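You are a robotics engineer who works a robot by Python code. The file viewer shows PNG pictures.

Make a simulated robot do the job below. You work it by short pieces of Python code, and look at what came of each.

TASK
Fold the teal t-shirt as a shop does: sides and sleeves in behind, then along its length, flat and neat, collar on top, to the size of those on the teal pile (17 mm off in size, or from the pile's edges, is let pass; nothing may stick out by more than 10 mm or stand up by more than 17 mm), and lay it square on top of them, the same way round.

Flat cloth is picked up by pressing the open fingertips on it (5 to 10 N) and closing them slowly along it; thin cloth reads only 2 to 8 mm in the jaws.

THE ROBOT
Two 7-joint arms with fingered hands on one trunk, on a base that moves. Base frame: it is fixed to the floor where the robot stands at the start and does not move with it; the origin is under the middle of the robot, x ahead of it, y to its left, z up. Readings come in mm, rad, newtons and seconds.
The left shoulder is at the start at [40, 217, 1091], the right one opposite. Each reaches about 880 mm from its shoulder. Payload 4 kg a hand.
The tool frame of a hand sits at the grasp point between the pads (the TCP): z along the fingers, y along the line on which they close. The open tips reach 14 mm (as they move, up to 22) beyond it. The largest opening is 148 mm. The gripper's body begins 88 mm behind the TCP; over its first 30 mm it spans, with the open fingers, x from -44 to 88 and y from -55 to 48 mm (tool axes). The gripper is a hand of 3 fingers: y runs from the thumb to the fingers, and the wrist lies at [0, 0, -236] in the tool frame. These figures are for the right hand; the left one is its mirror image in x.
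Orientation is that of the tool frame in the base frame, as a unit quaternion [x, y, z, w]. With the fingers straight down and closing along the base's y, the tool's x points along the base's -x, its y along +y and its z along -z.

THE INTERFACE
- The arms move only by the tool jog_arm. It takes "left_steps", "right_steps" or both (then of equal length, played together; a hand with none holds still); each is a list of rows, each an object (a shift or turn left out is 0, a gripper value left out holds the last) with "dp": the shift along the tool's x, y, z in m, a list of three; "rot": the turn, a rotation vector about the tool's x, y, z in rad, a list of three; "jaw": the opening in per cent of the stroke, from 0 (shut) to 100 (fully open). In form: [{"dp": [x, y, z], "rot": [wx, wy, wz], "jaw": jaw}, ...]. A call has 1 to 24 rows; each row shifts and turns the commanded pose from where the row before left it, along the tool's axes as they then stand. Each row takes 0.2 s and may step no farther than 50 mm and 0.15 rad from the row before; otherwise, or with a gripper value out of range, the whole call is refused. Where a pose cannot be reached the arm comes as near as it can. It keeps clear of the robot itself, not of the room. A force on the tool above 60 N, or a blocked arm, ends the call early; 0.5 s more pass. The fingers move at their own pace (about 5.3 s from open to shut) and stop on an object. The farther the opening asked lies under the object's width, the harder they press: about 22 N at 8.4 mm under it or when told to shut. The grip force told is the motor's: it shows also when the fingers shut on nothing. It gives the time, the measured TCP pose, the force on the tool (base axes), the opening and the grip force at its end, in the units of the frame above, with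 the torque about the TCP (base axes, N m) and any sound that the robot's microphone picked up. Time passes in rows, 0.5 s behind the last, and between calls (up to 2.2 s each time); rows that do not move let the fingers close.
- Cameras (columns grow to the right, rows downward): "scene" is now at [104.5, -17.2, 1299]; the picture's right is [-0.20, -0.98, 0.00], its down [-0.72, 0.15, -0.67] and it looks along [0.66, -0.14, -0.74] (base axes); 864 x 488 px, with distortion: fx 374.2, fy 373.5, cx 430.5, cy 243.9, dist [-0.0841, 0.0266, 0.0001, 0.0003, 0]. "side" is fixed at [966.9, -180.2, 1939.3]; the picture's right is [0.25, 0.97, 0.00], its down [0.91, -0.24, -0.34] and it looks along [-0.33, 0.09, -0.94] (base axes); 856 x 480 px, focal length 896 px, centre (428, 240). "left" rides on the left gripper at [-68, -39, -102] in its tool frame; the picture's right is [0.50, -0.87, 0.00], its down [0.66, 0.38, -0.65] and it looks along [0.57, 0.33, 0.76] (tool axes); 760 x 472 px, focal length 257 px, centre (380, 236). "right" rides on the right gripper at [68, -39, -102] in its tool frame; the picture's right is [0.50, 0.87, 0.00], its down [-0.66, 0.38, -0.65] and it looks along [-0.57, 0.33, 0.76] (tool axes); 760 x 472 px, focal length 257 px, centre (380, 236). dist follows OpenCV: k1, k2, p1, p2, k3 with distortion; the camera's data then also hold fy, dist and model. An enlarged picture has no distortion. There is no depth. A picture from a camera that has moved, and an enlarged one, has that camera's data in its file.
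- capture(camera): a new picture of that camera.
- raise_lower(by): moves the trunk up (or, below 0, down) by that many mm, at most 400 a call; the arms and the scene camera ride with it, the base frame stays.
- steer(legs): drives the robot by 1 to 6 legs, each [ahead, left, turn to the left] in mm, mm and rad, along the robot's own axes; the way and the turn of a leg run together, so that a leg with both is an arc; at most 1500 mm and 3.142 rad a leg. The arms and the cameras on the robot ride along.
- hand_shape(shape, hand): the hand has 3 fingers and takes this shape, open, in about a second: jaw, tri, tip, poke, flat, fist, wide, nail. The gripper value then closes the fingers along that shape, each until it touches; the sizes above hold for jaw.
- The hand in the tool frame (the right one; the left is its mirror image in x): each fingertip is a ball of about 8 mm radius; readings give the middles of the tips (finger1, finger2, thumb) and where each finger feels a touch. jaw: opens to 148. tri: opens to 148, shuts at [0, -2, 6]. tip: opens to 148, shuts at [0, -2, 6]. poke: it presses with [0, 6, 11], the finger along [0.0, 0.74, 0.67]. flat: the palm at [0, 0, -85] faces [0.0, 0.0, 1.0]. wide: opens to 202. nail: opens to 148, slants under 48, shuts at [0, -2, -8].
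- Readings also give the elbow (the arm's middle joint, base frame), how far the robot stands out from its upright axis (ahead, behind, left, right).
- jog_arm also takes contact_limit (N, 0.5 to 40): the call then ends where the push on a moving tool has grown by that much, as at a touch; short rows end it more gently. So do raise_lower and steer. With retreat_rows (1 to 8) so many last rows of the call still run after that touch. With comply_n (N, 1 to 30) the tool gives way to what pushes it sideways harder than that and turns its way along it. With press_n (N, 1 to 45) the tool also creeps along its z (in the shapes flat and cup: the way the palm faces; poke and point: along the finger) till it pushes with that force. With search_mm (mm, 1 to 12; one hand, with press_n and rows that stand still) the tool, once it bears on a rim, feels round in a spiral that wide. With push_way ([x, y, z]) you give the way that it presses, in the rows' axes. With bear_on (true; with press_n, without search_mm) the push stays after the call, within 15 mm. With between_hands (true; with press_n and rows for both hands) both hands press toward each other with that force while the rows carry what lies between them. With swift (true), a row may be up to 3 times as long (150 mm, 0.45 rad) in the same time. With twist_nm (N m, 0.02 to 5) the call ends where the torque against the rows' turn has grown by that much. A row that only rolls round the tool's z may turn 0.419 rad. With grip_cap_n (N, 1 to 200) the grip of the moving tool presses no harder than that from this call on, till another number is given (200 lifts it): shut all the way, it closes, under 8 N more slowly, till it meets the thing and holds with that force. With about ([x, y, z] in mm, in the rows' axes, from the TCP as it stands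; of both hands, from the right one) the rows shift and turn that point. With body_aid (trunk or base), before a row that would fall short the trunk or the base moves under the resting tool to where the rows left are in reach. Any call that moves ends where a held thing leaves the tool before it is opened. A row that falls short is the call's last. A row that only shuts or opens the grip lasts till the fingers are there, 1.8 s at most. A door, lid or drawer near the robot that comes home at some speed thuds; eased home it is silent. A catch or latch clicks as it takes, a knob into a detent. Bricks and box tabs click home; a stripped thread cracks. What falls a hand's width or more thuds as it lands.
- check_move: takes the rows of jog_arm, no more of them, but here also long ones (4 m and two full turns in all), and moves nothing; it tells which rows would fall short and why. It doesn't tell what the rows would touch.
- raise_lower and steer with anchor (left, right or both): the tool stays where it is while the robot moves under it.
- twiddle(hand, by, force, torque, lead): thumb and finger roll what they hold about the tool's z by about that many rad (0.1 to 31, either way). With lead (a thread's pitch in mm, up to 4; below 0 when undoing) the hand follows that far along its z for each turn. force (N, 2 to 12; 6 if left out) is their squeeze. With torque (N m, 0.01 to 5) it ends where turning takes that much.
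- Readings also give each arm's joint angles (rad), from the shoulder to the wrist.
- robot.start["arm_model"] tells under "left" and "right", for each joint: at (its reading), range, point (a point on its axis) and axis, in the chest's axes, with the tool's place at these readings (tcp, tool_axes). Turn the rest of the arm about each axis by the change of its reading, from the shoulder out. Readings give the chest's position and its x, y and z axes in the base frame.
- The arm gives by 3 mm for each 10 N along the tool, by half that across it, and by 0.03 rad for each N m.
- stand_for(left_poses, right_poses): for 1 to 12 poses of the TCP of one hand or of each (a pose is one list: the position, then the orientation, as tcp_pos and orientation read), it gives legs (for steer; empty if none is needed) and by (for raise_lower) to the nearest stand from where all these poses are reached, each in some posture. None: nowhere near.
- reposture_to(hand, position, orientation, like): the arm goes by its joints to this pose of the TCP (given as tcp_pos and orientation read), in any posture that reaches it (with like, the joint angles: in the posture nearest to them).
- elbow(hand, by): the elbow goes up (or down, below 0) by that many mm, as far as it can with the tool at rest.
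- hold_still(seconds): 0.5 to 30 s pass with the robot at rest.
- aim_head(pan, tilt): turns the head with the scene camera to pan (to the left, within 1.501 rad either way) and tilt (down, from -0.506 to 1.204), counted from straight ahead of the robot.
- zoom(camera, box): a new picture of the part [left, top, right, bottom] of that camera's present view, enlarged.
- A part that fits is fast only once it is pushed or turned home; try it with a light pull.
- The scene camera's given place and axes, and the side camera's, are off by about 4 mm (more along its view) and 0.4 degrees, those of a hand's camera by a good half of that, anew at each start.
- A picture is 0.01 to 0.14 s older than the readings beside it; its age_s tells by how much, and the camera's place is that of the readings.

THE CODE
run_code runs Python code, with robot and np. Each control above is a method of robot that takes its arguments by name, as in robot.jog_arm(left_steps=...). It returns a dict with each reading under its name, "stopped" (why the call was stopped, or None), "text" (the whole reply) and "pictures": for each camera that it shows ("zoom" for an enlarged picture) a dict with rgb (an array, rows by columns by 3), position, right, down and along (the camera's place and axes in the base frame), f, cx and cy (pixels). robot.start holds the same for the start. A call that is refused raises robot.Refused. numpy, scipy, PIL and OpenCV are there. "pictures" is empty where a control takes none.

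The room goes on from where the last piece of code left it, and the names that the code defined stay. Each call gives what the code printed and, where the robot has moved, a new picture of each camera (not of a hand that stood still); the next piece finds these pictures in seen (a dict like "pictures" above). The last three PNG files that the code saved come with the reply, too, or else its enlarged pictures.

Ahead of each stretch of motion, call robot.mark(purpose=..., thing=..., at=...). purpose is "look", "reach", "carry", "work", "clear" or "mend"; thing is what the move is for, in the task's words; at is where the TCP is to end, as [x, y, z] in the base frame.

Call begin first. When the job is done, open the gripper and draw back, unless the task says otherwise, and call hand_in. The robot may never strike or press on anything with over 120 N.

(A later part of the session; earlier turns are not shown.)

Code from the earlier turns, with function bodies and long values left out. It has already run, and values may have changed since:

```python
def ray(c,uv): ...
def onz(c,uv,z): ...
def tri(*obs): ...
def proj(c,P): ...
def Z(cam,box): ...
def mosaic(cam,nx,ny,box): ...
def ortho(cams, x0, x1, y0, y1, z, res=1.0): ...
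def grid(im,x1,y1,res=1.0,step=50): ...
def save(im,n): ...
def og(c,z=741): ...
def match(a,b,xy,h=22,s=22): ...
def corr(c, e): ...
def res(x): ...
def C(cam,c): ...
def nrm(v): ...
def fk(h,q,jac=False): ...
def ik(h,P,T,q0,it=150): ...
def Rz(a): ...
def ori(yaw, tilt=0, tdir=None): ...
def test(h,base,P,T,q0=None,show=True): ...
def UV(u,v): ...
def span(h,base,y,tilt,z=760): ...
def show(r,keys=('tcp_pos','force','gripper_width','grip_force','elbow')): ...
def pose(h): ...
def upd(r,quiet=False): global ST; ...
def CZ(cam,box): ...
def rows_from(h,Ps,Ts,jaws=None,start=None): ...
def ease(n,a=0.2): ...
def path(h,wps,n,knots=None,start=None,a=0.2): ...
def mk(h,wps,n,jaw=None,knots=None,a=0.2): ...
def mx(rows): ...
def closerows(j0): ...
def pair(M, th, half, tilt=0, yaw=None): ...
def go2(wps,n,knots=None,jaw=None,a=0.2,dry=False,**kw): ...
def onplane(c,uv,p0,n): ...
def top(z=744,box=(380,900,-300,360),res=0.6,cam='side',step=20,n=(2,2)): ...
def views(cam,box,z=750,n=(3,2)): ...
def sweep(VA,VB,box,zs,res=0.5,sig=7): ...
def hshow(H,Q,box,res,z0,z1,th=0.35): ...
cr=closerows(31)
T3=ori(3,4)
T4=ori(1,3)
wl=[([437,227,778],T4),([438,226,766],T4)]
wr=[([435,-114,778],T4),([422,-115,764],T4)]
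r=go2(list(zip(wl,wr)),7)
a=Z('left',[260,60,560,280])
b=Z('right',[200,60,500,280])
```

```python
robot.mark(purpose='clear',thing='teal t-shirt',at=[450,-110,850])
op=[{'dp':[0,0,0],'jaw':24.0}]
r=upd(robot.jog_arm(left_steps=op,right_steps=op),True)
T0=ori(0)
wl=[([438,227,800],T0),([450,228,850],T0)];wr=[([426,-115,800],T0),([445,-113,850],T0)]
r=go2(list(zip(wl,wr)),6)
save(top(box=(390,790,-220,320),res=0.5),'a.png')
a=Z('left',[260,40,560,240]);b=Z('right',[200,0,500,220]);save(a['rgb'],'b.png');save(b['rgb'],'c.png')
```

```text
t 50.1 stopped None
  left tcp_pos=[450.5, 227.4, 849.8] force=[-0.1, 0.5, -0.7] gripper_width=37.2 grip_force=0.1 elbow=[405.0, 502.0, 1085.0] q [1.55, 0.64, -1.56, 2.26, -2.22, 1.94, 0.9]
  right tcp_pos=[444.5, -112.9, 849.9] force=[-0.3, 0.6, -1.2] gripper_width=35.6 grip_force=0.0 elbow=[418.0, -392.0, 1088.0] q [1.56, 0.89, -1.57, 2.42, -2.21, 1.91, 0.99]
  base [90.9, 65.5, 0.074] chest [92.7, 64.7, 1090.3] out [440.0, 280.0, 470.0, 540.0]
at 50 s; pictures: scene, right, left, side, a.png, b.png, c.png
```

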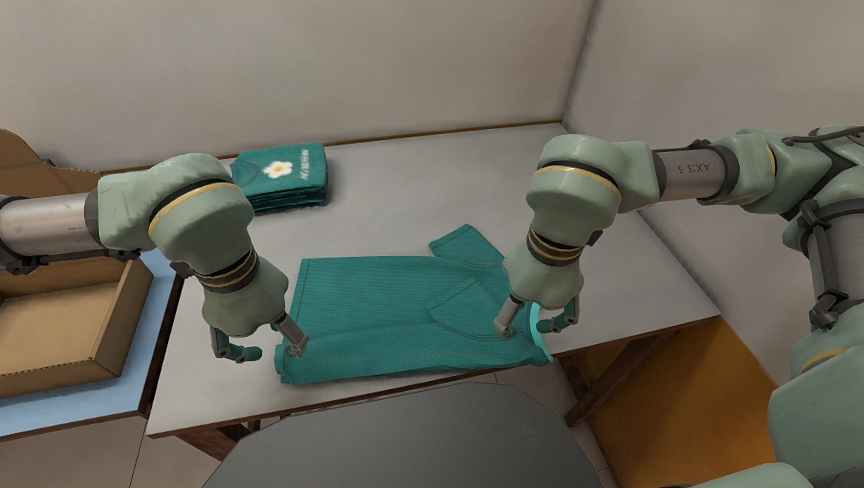

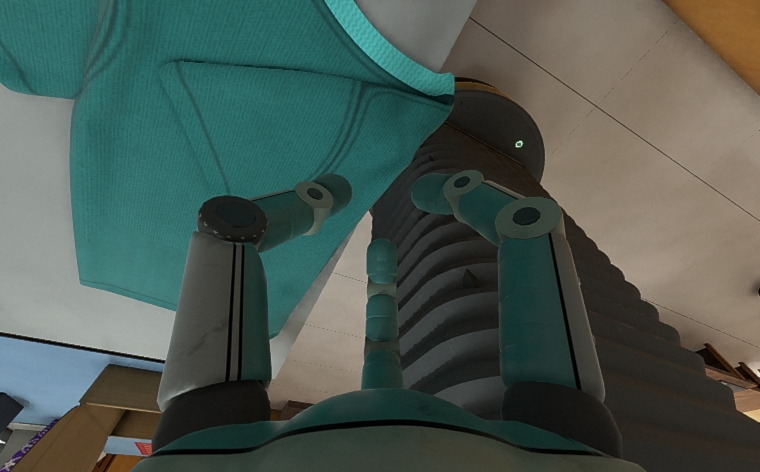

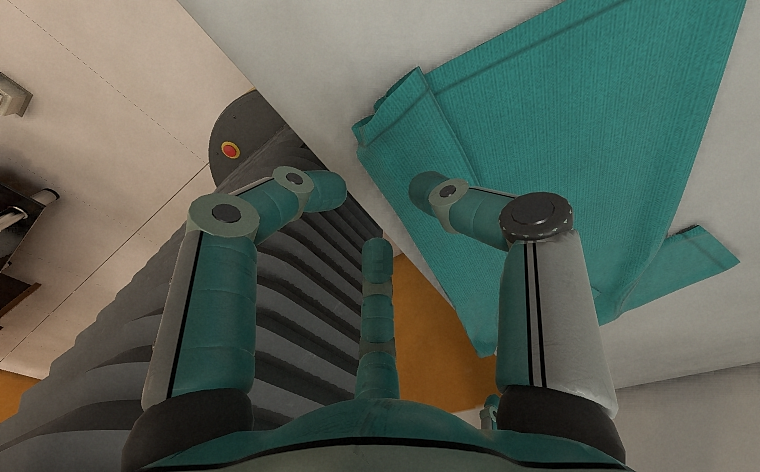

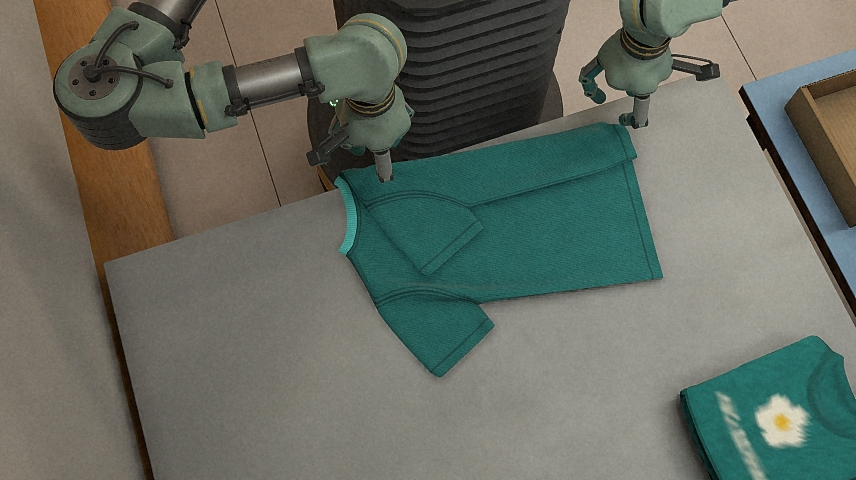

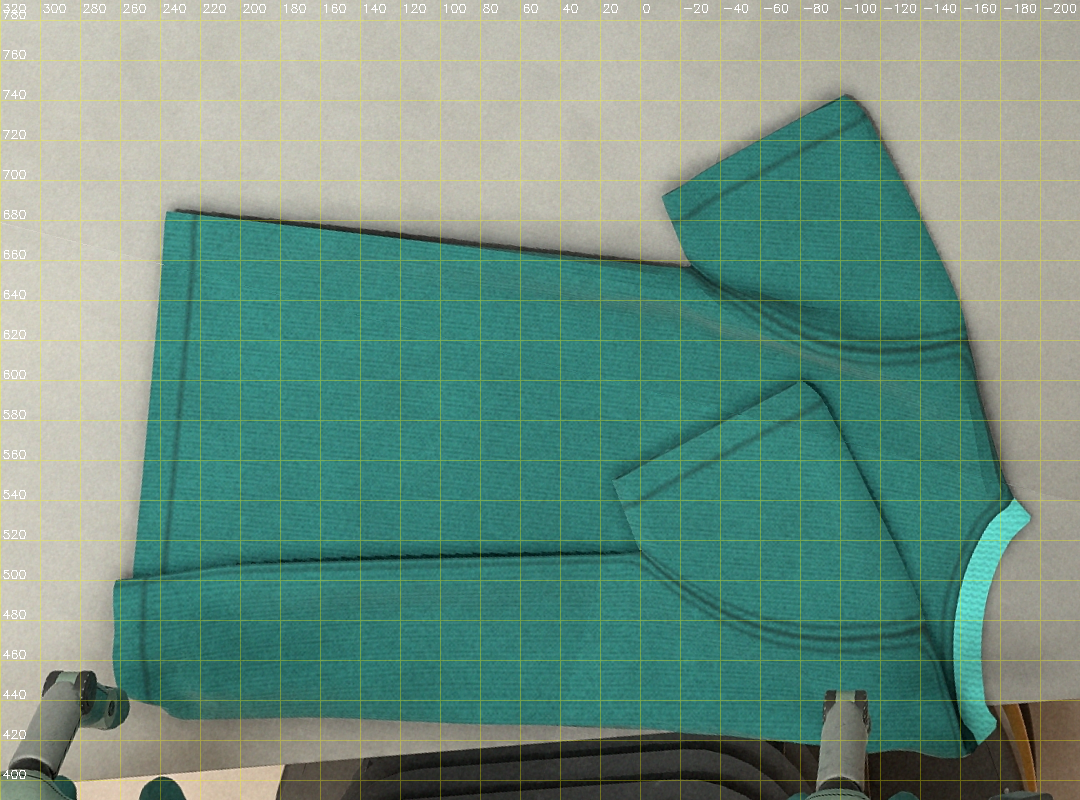

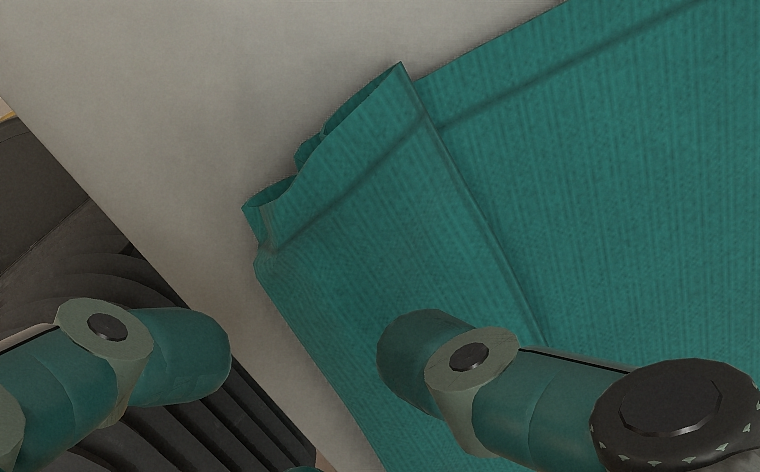

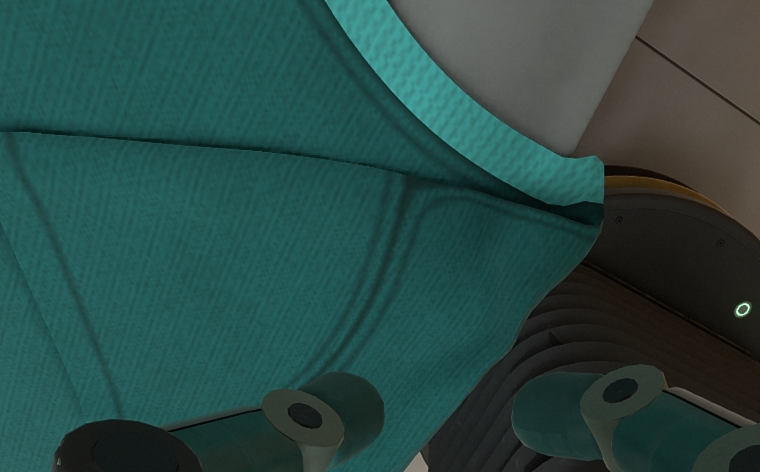

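```python
robot.mark(purpose='mend',thing='teal t-shirt',at=[705,-95,758])
r=upd(robot.steer(legs=[[68,0,0]]),True)
Ta=ori(-5.6)
wl=[([630,210,815],Ta),([652,205,762],Ta)];wr=[([675,-97,815],Ta),([705,-95,762],Ta)]
r=go2(list(zip(wl,wr)),11,knots=[0,0.7,1])
still=[{'dp':[0,0,0]}]*5
r=upd(robot.jog_arm(left_steps=still,right_steps=still,press_n=3))
```

```text
t 54.3 stopped None
  left tcp_pos=[650.4, 204.9, 763.3] force=[0.4, 0.4, 0.1] gripper_width=37.2 grip_force=0.1 elbow=[507.0, 444.0, 1043.1] q [1.44, 0.44, -1.66, 1.66, -2.24, 1.73, 0.53]
  right tcp_pos=[703.2, -94.8, 762.9] force=[-0.1, 0.3, -1.3] gripper_width=35.6 grip_force=0.1 elbow=[532.0, -316.0, 1046.0] q [1.43, 0.65, -1.63, 1.59, -2.21, 1.71, 0.61]
  base [156.1, 66.7, 0.077] chest [160.9, 69.9, 1090.3] out [600.0, 280.0, 410.0, 480.0]
t 55.9 stopped None
  left tcp_pos=[650.5, 204.9, 757.6] force=[0.4, 0.0, 0.5] gripper_width=37.2 grip_force=0.0 elbow=[507.0, 443.0, 1039.0] q [1.43, 0.44, -1.66, 1.65, -2.25, 1.72, 0.53]
  right tcp_pos=[704.0, -95.2, 756.2] force=[-0.1, 0.6, 3.1] gripper_width=35.6 grip_force=0.0 elbow=[531.0, -315.0, 1041.0] q [1.42, 0.65, -1.63, 1.58, -2.22, 1.69, 0.61]
  base [156.1, 66.7, 0.077] chest [160.2, 70.0, 1090.3] out [600.0, 280.0, 410.0, 480.0]
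at 56 s; pictures: scene, right, left, side
```

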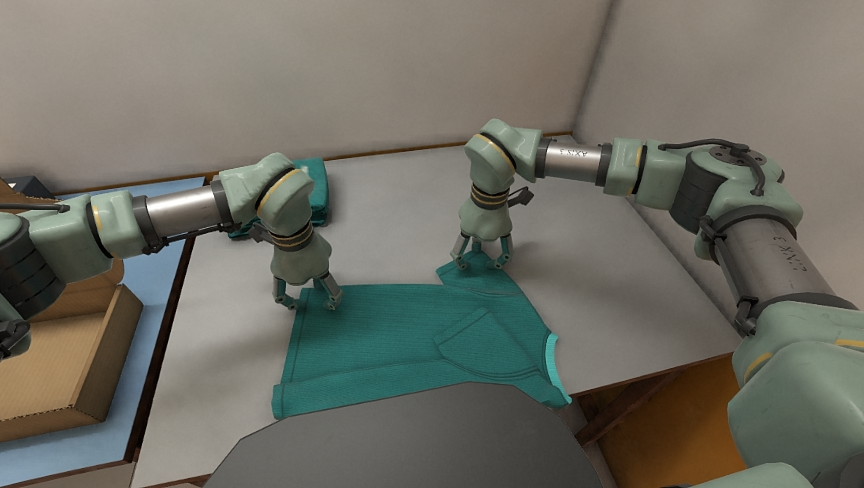

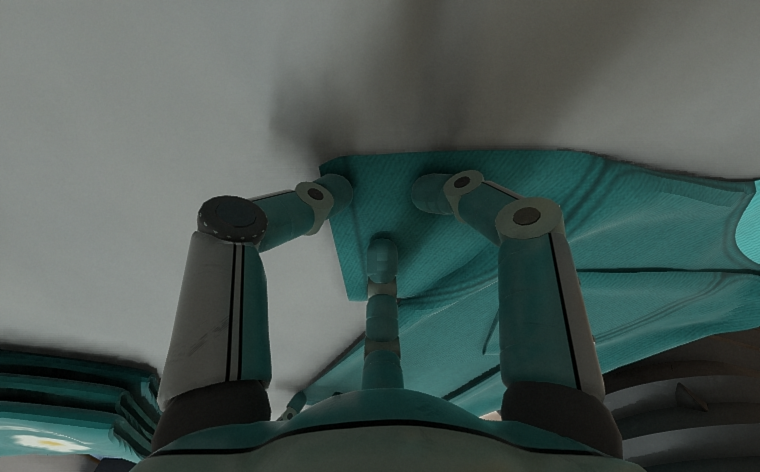

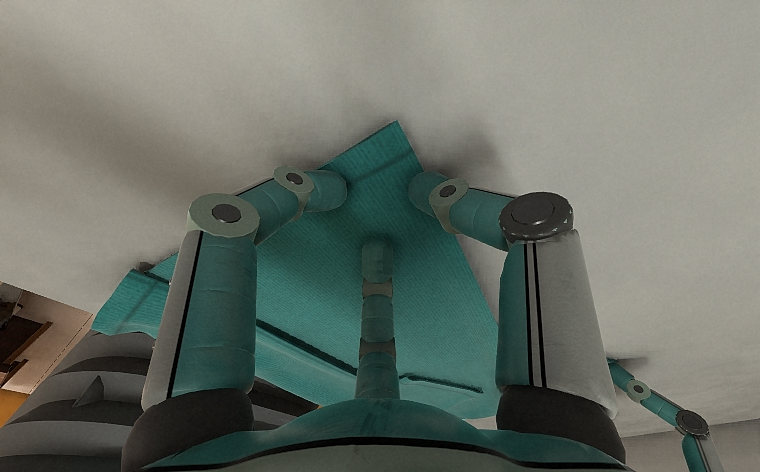

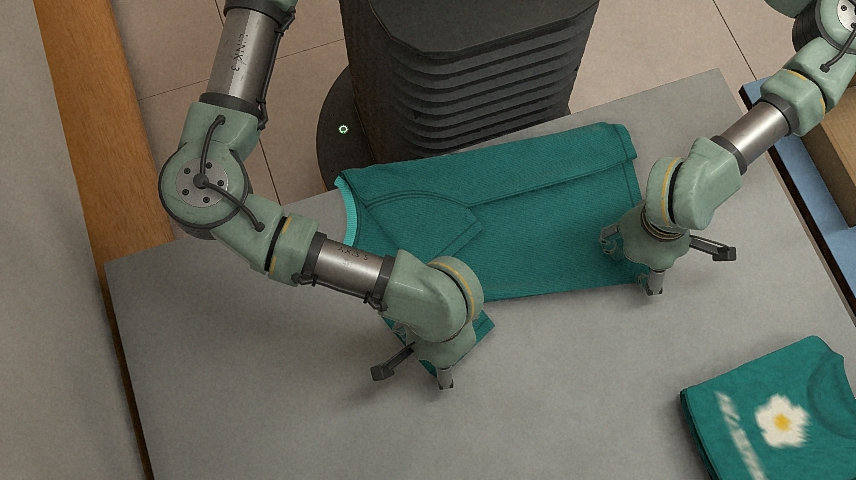

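```python
def rigid(h,c0,c1,ang,n,dz=0):
    P,T=pose(h);s=ease(n);Ps=[];Ts=[]
    for k in s:
        R_=Rz(ang*k);c=np.array([*c0,0])*(1-k)+np.array([*c1,0])*k
        Ps.append(c+R_@(P-np.array([*c0,0]))+[0,0,dz*k]);Ts.append(R_@T)
    return rows_from(h,Ps,Ts),Ps[-1]
L,pl=rigid('left',(519,253),(557,256),10.2,14);R,pr=rigid('right',(519,253),(557,256),10.2,14)
z3_=[{'dp':[0,0,0]}]*3
print(pl,pr)
robot.mark(purpose='mend',thing='teal t-shirt',at=pr.tolist())
r=upd(robot.jog_arm(left_steps=z3_+L,right_steps=z3_+R,press_n=4))
save(top(box=(430,880,-220,320),res=0.5),'a.png')
```

```text
[694.9 231.9 757.6] [800.7 -53.9 756.2]
t 59.8 stopped None
  left tcp_pos=[694.9, 231.6, 755.9] force=[-1.2, -0.4, 4.4] gripper_width=30.1 grip_force=0.3 elbow=[509.0, 438.0, 1038.0] q [1.42, 0.43, -1.64, 1.44, -2.22, 1.71, 0.52]
  right tcp_pos=[800.1, -53.4, 755.4] force=[-1.4, 0.0, 5.0] gripper_width=28.2 grip_force=0.5 elbow=[569.0, -209.0, 1044.0] q [1.44, 0.34, -1.66, 0.96, -2.09, 1.66, 0.13]
  base [156.1, 66.7, 0.077] chest [159.6, 70.2, 1090.3] out [700.0, 280.0, 410.0, 380.0]
at 60 s; pictures: scene, right, left, side, a.png
```

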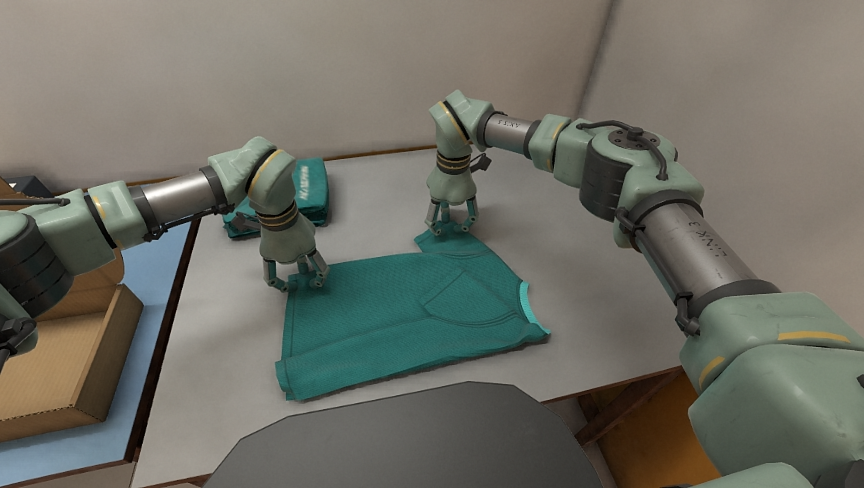

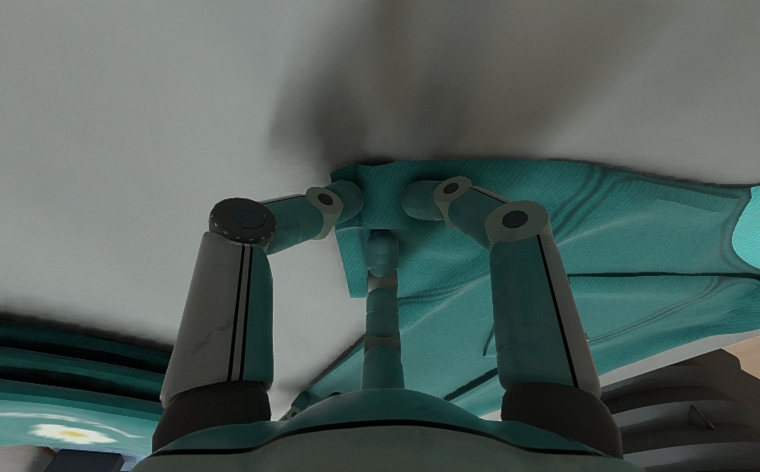

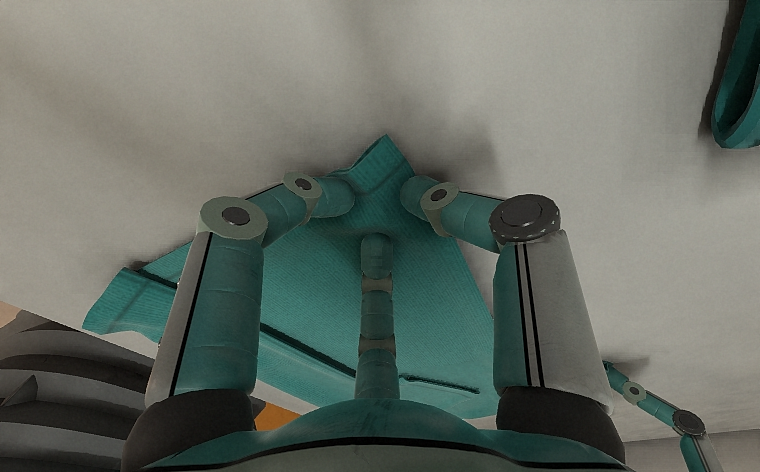

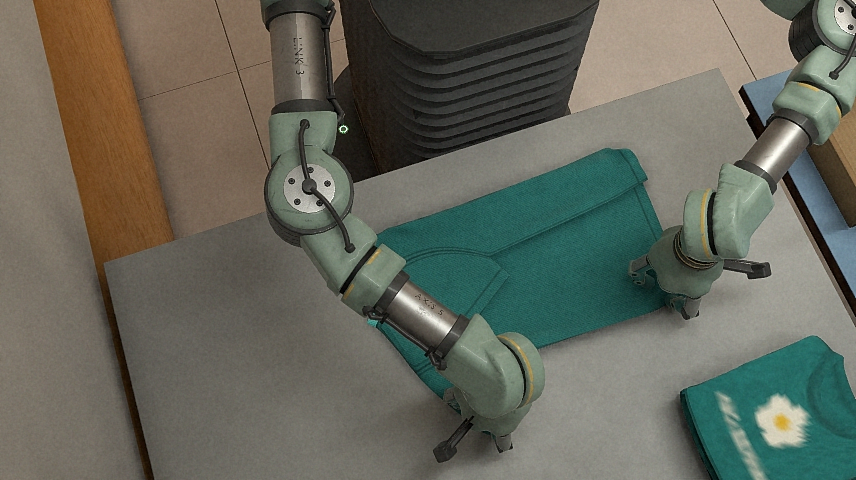

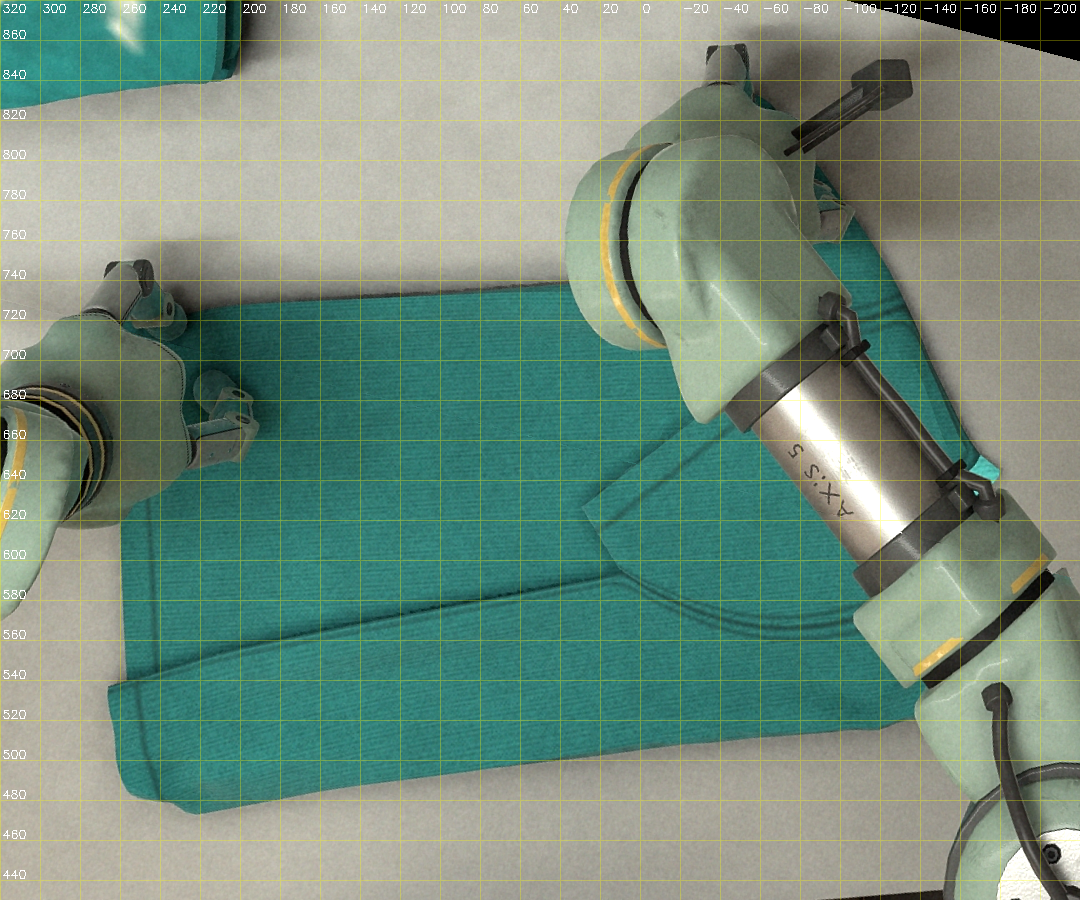

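```python
robot.mark(purpose='mend',thing='teal t-shirt',at=[660,-39,760])
Tl=ori(8);Tr=ori(34)
wl=[([690,232,790],ori(4.6)),([545,250,800],Tl),([524,251,768],Tl)]
wr=[([795,-54,790],ori(6)),([680,-42,800],ori(30)),([660,-39,768],Tr)]
r=go2(list(zip(wl,wr)),14,knots=[0,0.2,0.78,1],jaw=24)
a=Z('left',[260,110,500,280]);b=Z('right',[240,110,500,290])
for h in('left','right'):
    P,T=pose(h);print([(P+T@np.array(f)).round(1).tolist() for f in r[h+'_fingertips']])
```

```text
t 62.9 stopped None
  left tcp_pos=[524.3, 252.0, 765.4] force=[0.5, 0.2, 0.3] gripper_width=37.2 grip_force=0.2 elbow=[455.0, 522.0, 1031.0] q [1.38, 0.7, -1.65, 2.2, -2.39, 1.81, 1.02]
  right tcp_pos=[659.8, -39.1, 765.0] force=[-0.2, 0.3, -0.2] gripper_width=36.9 grip_force=0.0 elbow=[546.0, -290.0, 1059.0] q [1.49, 0.57, -1.73, 1.75, -2.19, 1.66, 0.18]
  base [156.1, 66.7, 0.077] chest [160.4, 70.5, 1090.3] out [590.0, 280.0, 490.0, 460.0]
[[508.2, 271.7, 760.9], [514.8, 228.6, 759.0], [549.0, 255.9, 759.2]]
[[661.9, -65.5, 760.4], [636.7, -28.5, 759.0], [679.7, -24.7, 760.1]]
at 63 s; pictures: scene, right, left, side, 192_zoom.png, 193_zoom.png
```

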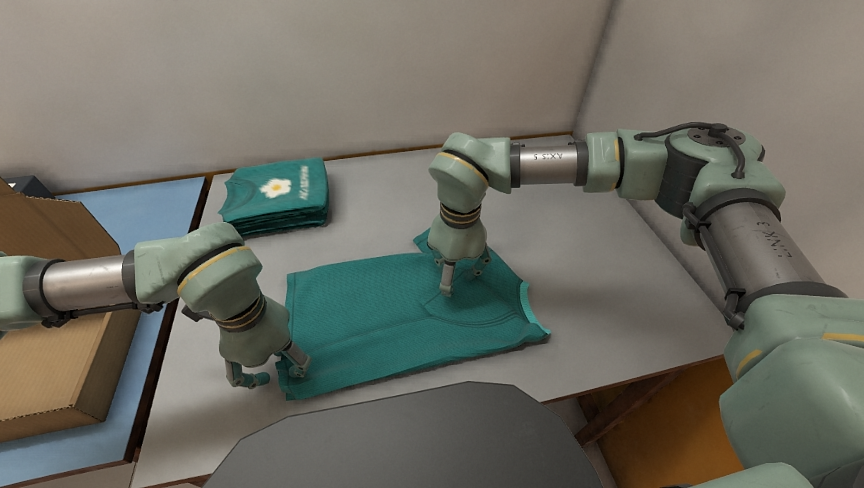

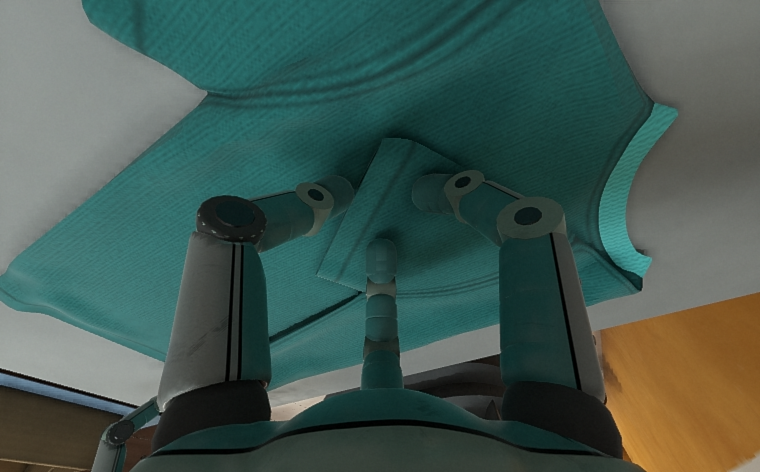

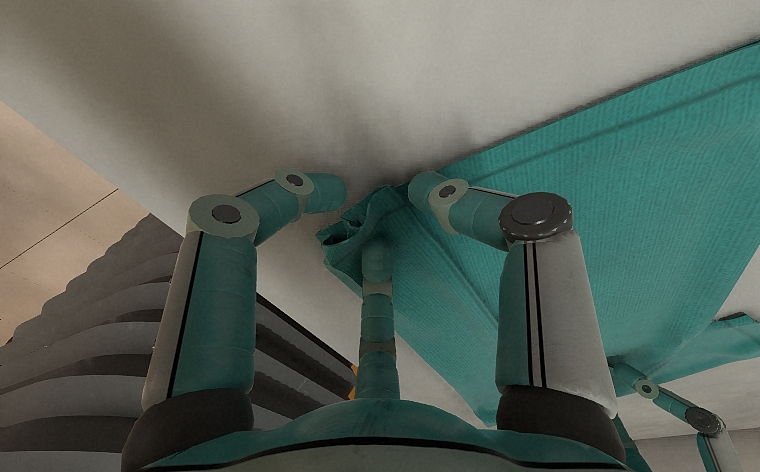

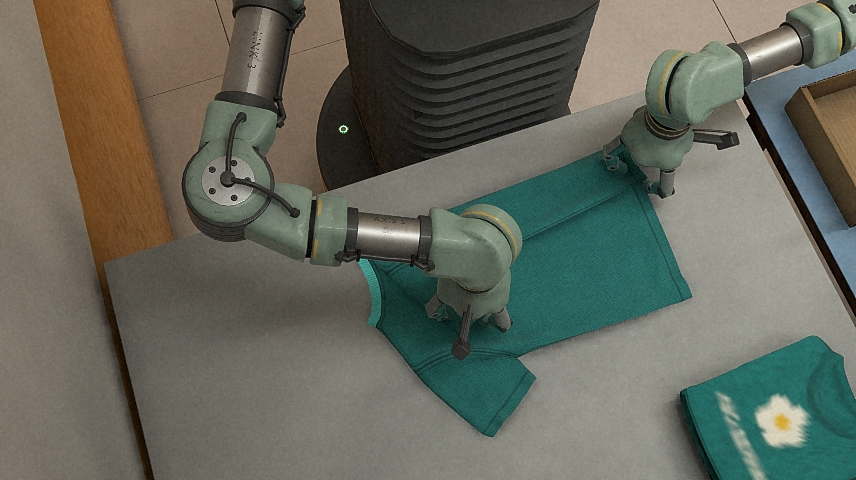

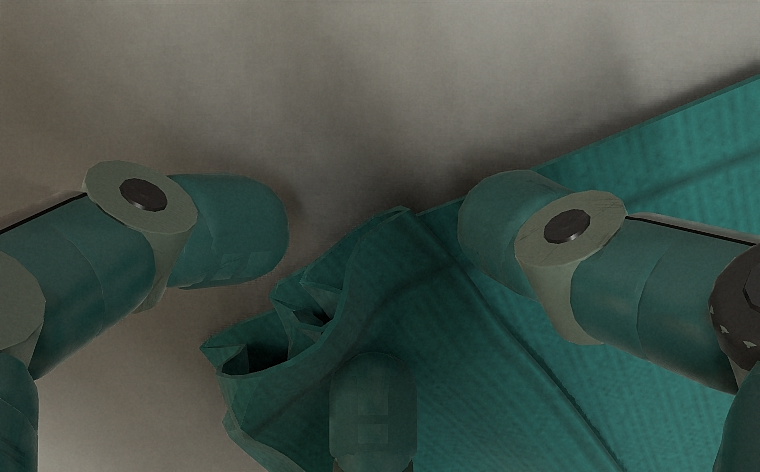

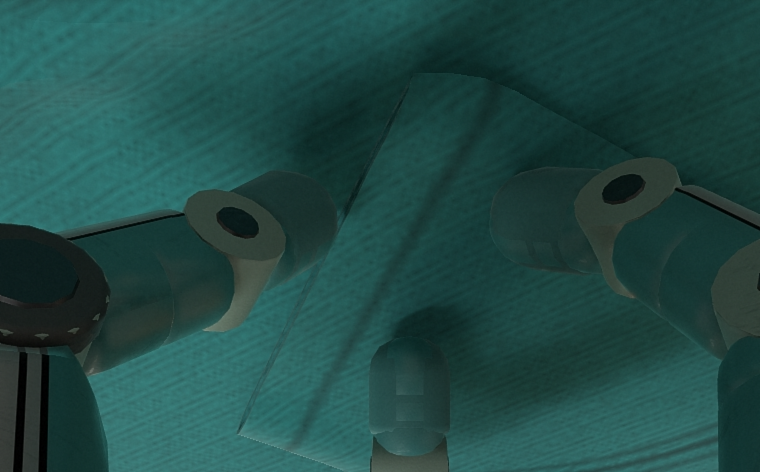

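```python
r=go2([(([528,251,761],Tl),([660,-39,759.8],Tr))],3)
print([l for l in r['text'].split('\n') if 'touch' in l or 'fingertips' in l])
cr=closerows(24)
r=upd(robot.jog_arm(left_steps=cr,right_steps=cr))
print([l for l in r['text'].split('\n') if 'touch' in l or 'fingertips' in l])
a=Z('left',[260,110,500,280]);b=Z('right',[240,110,500,290])
```

```text
t 63.9 stopped None
  left tcp_pos=[528.0, 250.9, 760.8] force=[-0.1, 0.2, 0.4] gripper_width=37.2 grip_force=0.1 elbow=[455.0, 522.0, 1028.0] q [1.36, 0.7, -1.65, 2.18, -2.39, 1.8, 1.01]
  right tcp_pos=[659.5, -38.5, 760.0] force=[-0.1, 0.5, -0.7] gripper_width=36.9 grip_force=0.1 elbow=[545.0, -290.0, 1055.0] q [1.47, 0.57, -1.73, 1.74, -2.18, 1.65, 0.18]
  base [156.1, 66.7, 0.077] chest [160.3, 70.4, 1090.3] out [590.0, 280.0, 490.0, 460.0]
['left_fingertips: [[-21.7, 13.3, 4.5], [21.9, 12.6, 6.3], [-0.5, -25.0, 6.3]]', 'right_fingertips: [[23.0, 13.0, 4.8], [-21.7, 13.2, 5.8], [-0.8, -24.5, 4.9]]']
t 65.6 stopped stopped in row 4 (right hand): the held thing left the tool; the commanded pose is now the measured one
  left tcp_pos=[527.9, 251.2, 760.7] force=[-0.3, 0.2, 0.1] gripper_width=17.7 grip_force=0.1 elbow=[454.0, 522.0, 1028.0] q [1.36, 0.7, -1.65, 2.18, -2.39, 1.8, 1.01]
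  right tcp_pos=[659.6, -38.4, 760.2] force=[-0.1, 0.4, -0.2] gripper_width=16.7 grip_force=0.1 elbow=[545.0, -291.0, 1055.0] q [1.47, 0.57, -1.73, 1.74, -2.18, 1.64, 0.18]
  base [156.1, 66.7, 0.077] chest [160.3, 70.5, 1090.3] out [590.0, 280.0, 490.0, 460.0]
['left_fingertips: [[-7.7, 3.3, 1.8], [8.2, 3.3, 2.2], [0.1, -12.5, 2.8]]', 'right_fingertips: [[12.3, 8.0, 5.6], [-14.2, 7.7, 6.0], [-0.4, -16.2, 5.9]]']
at 66 s; pictures: scene, right, left, side, 198_zoom.png, 199_zoom.png
```

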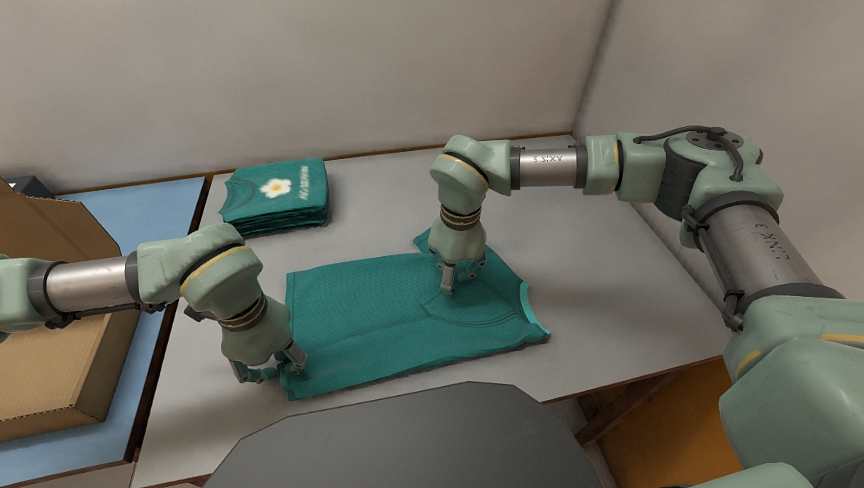

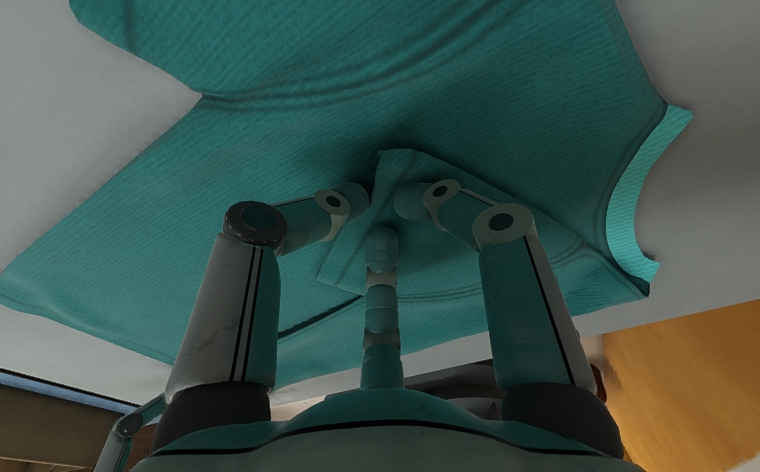

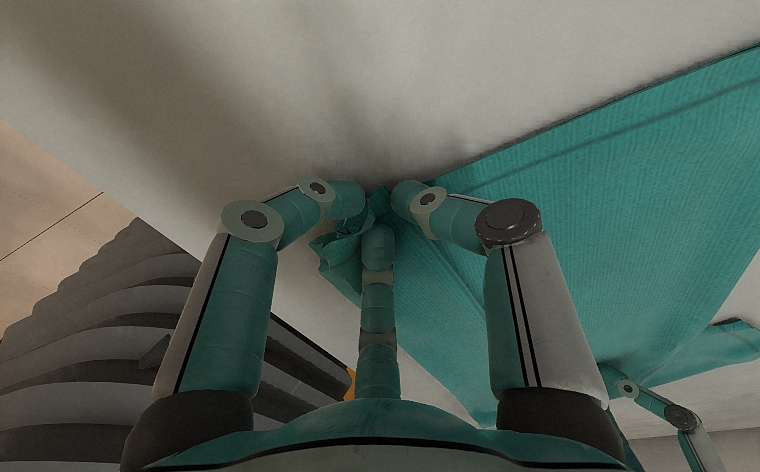

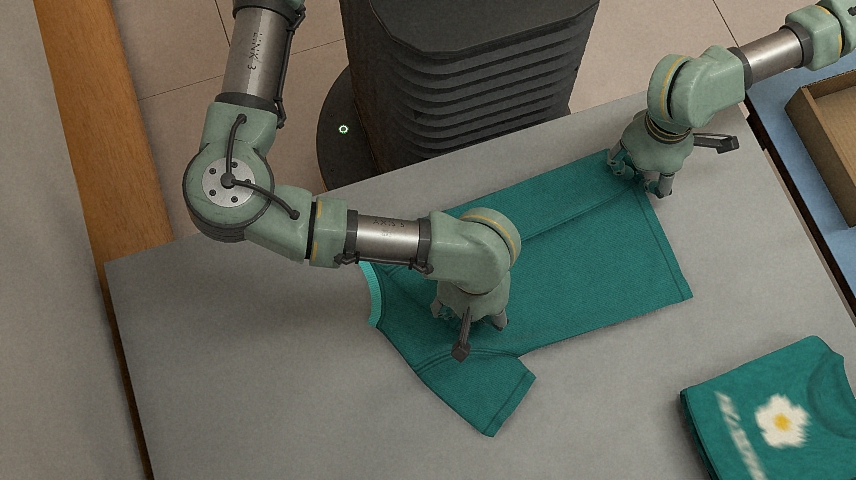

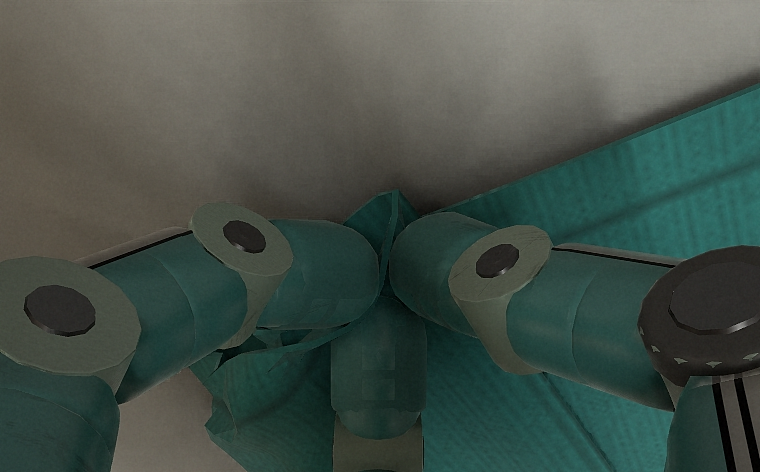

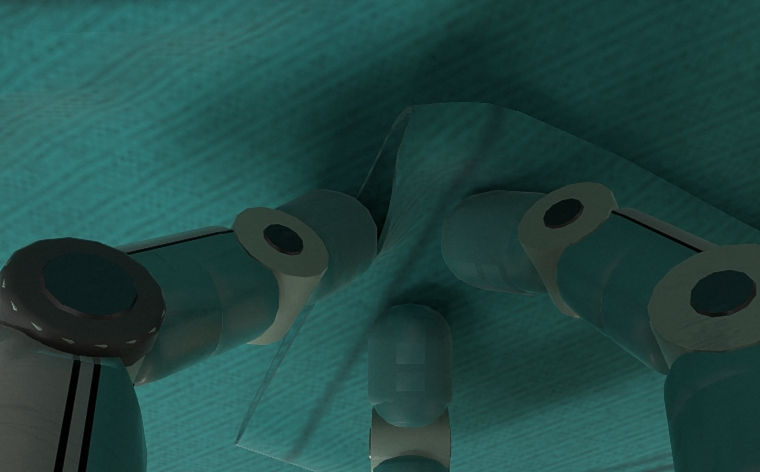

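```python
L=[{'dp':[0,0,0.0005]},{'dp':[0,0,0.0005],'jaw':0.0},{'dp':[0,0,0],'jaw':0.0},{'dp':[0,0,0],'jaw':0.0}]
R=[{'dp':[0,0,0.0015]},{'dp':[0,0,0.001],'jaw':0.0},{'dp':[0,0,0.0005],'jaw':0.0},{'dp':[0,0,0],'jaw':0.0}]
r=upd(robot.jog_arm(left_steps=L,right_steps=R))
print([l for l in r['text'].split('\n') if 'touch' in l or 'fingertips' in l])
a=Z('left',[260,110,500,280]);b=Z('right',[240,110,500,290])
```

```text
t 67.5 stopped None
  left tcp_pos=[527.7, 251.6, 760.3] force=[-0.2, 0.0, 1.9] gripper_width=0.0 grip_force=22.3 elbow=[454.0, 522.0, 1027.0] q [1.36, 0.7, -1.65, 2.18, -2.39, 1.79, 1.01]
  right tcp_pos=[659.4, -37.6, 759.7] force=[-0.4, 1.0, 2.3] gripper_width=0.0 grip_force=22.0 elbow=[545.0, -290.0, 1054.0] q [1.47, 0.57, -1.73, 1.74, -2.18, 1.64, 0.18]
  base [156.1, 66.7, 0.077] chest [159.5, 70.6, 1090.3] out [590.0, 280.0, 490.0, 460.0]
['left_fingertips: [[-6.5, 3.9, 8.4], [8.0, 3.8, 6.8], [-0.5, -4.9, 7.2]]', 'right_fingertips: [[6.6, 4.3, 7.5], [-6.7, 5.0, 7.9], [0.8, -7.6, 8.0]]']
at 68 s; pictures: scene, right, left, side, 202_zoom.png, 203_zoom.png
```

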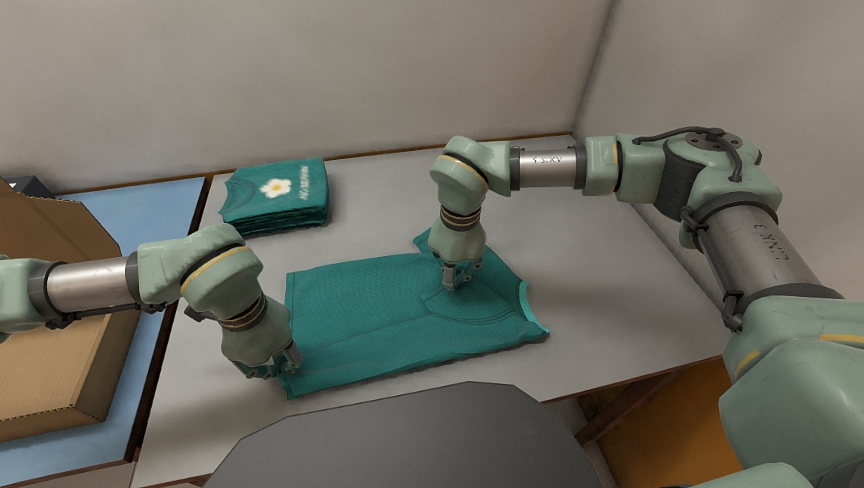

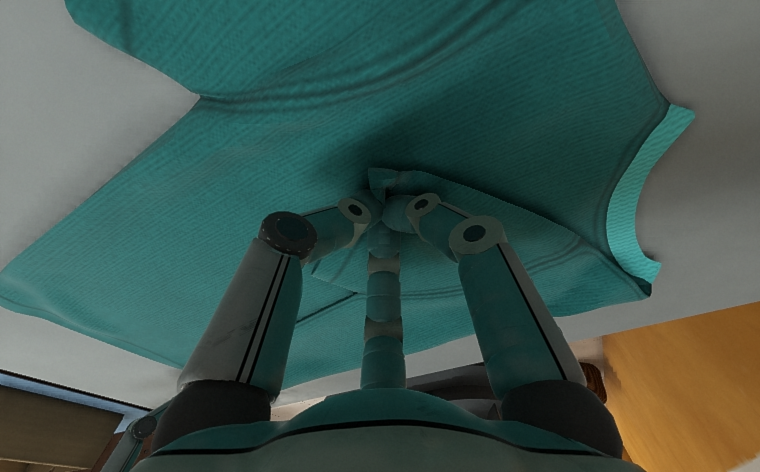

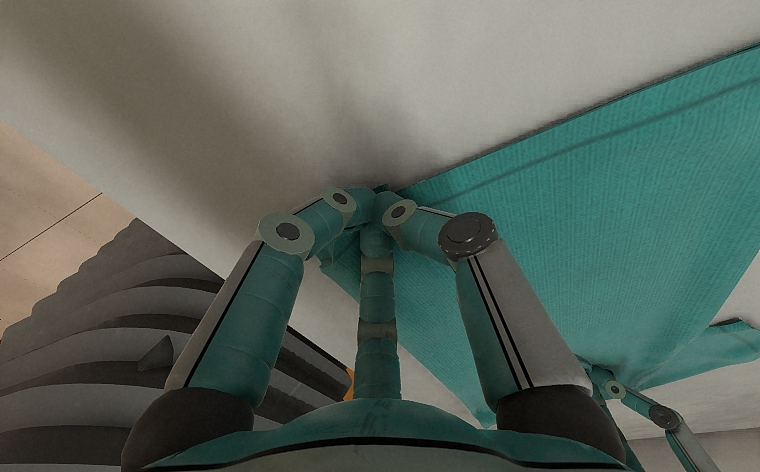

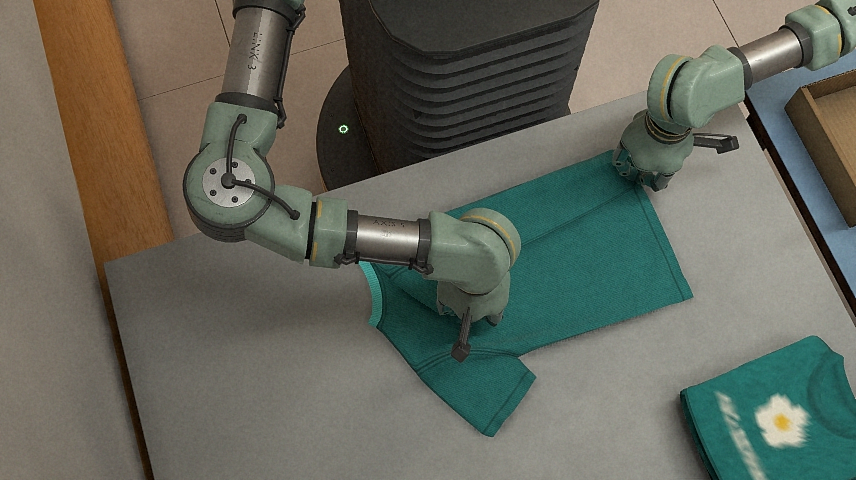

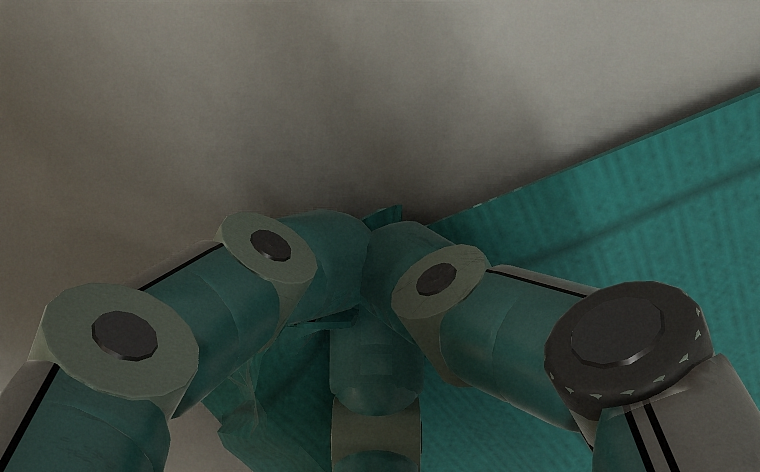

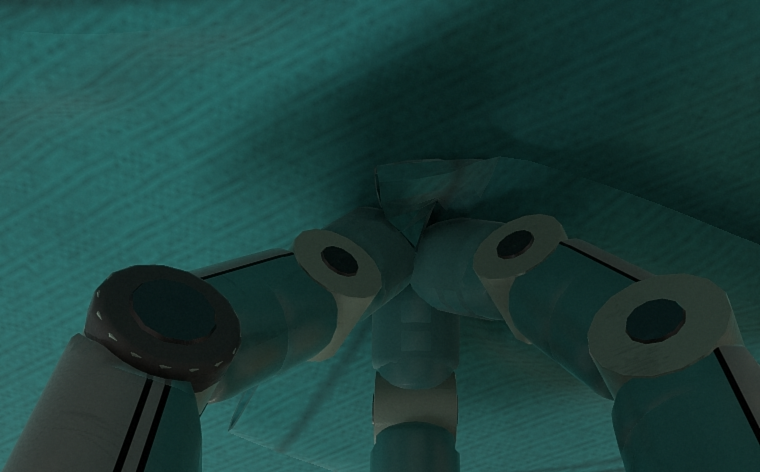

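```python
robot.mark(purpose='mend',thing='teal t-shirt',at=[490,-60,885])
wl=[([522,251,772],Tl),([508,250,785],Tl)];wr=[([653,-39,778],Tr),([632,-43,805],Tr)]
r=go2(list(zip(wl,wr)),6)
a=Z('left',[230,90,530,300]);b=Z('right',[220,70,540,300]);c=Z('scene',[220,220,560,410])
```

```text
t 69.7 stopped None
  left tcp_pos=[508.1, 249.8, 784.5] force=[1.0, -0.1, 0.0] gripper_width=0.0 grip_force=21.8 elbow=[455.0, 524.0, 1040.0] q [1.4, 0.7, -1.63, 2.28, -2.37, 1.86, 1.06]
  right tcp_pos=[632.1, -44.0, 802.4] force=[0.1, 0.9, -1.8] gripper_width=0.0 grip_force=22.0 elbow=[540.0, -306.0, 1081.0] q [1.55, 0.62, -1.71, 1.89, -2.16, 1.72, 0.23]
  base [156.1, 66.7, 0.077] chest [160.0, 70.3, 1090.3] out [560.0, 280.0, 490.0, 470.0]
at 70 s; pictures: scene, right, left, side, 207_zoom.png, 208_zoom.png, 209_zoom.png
```

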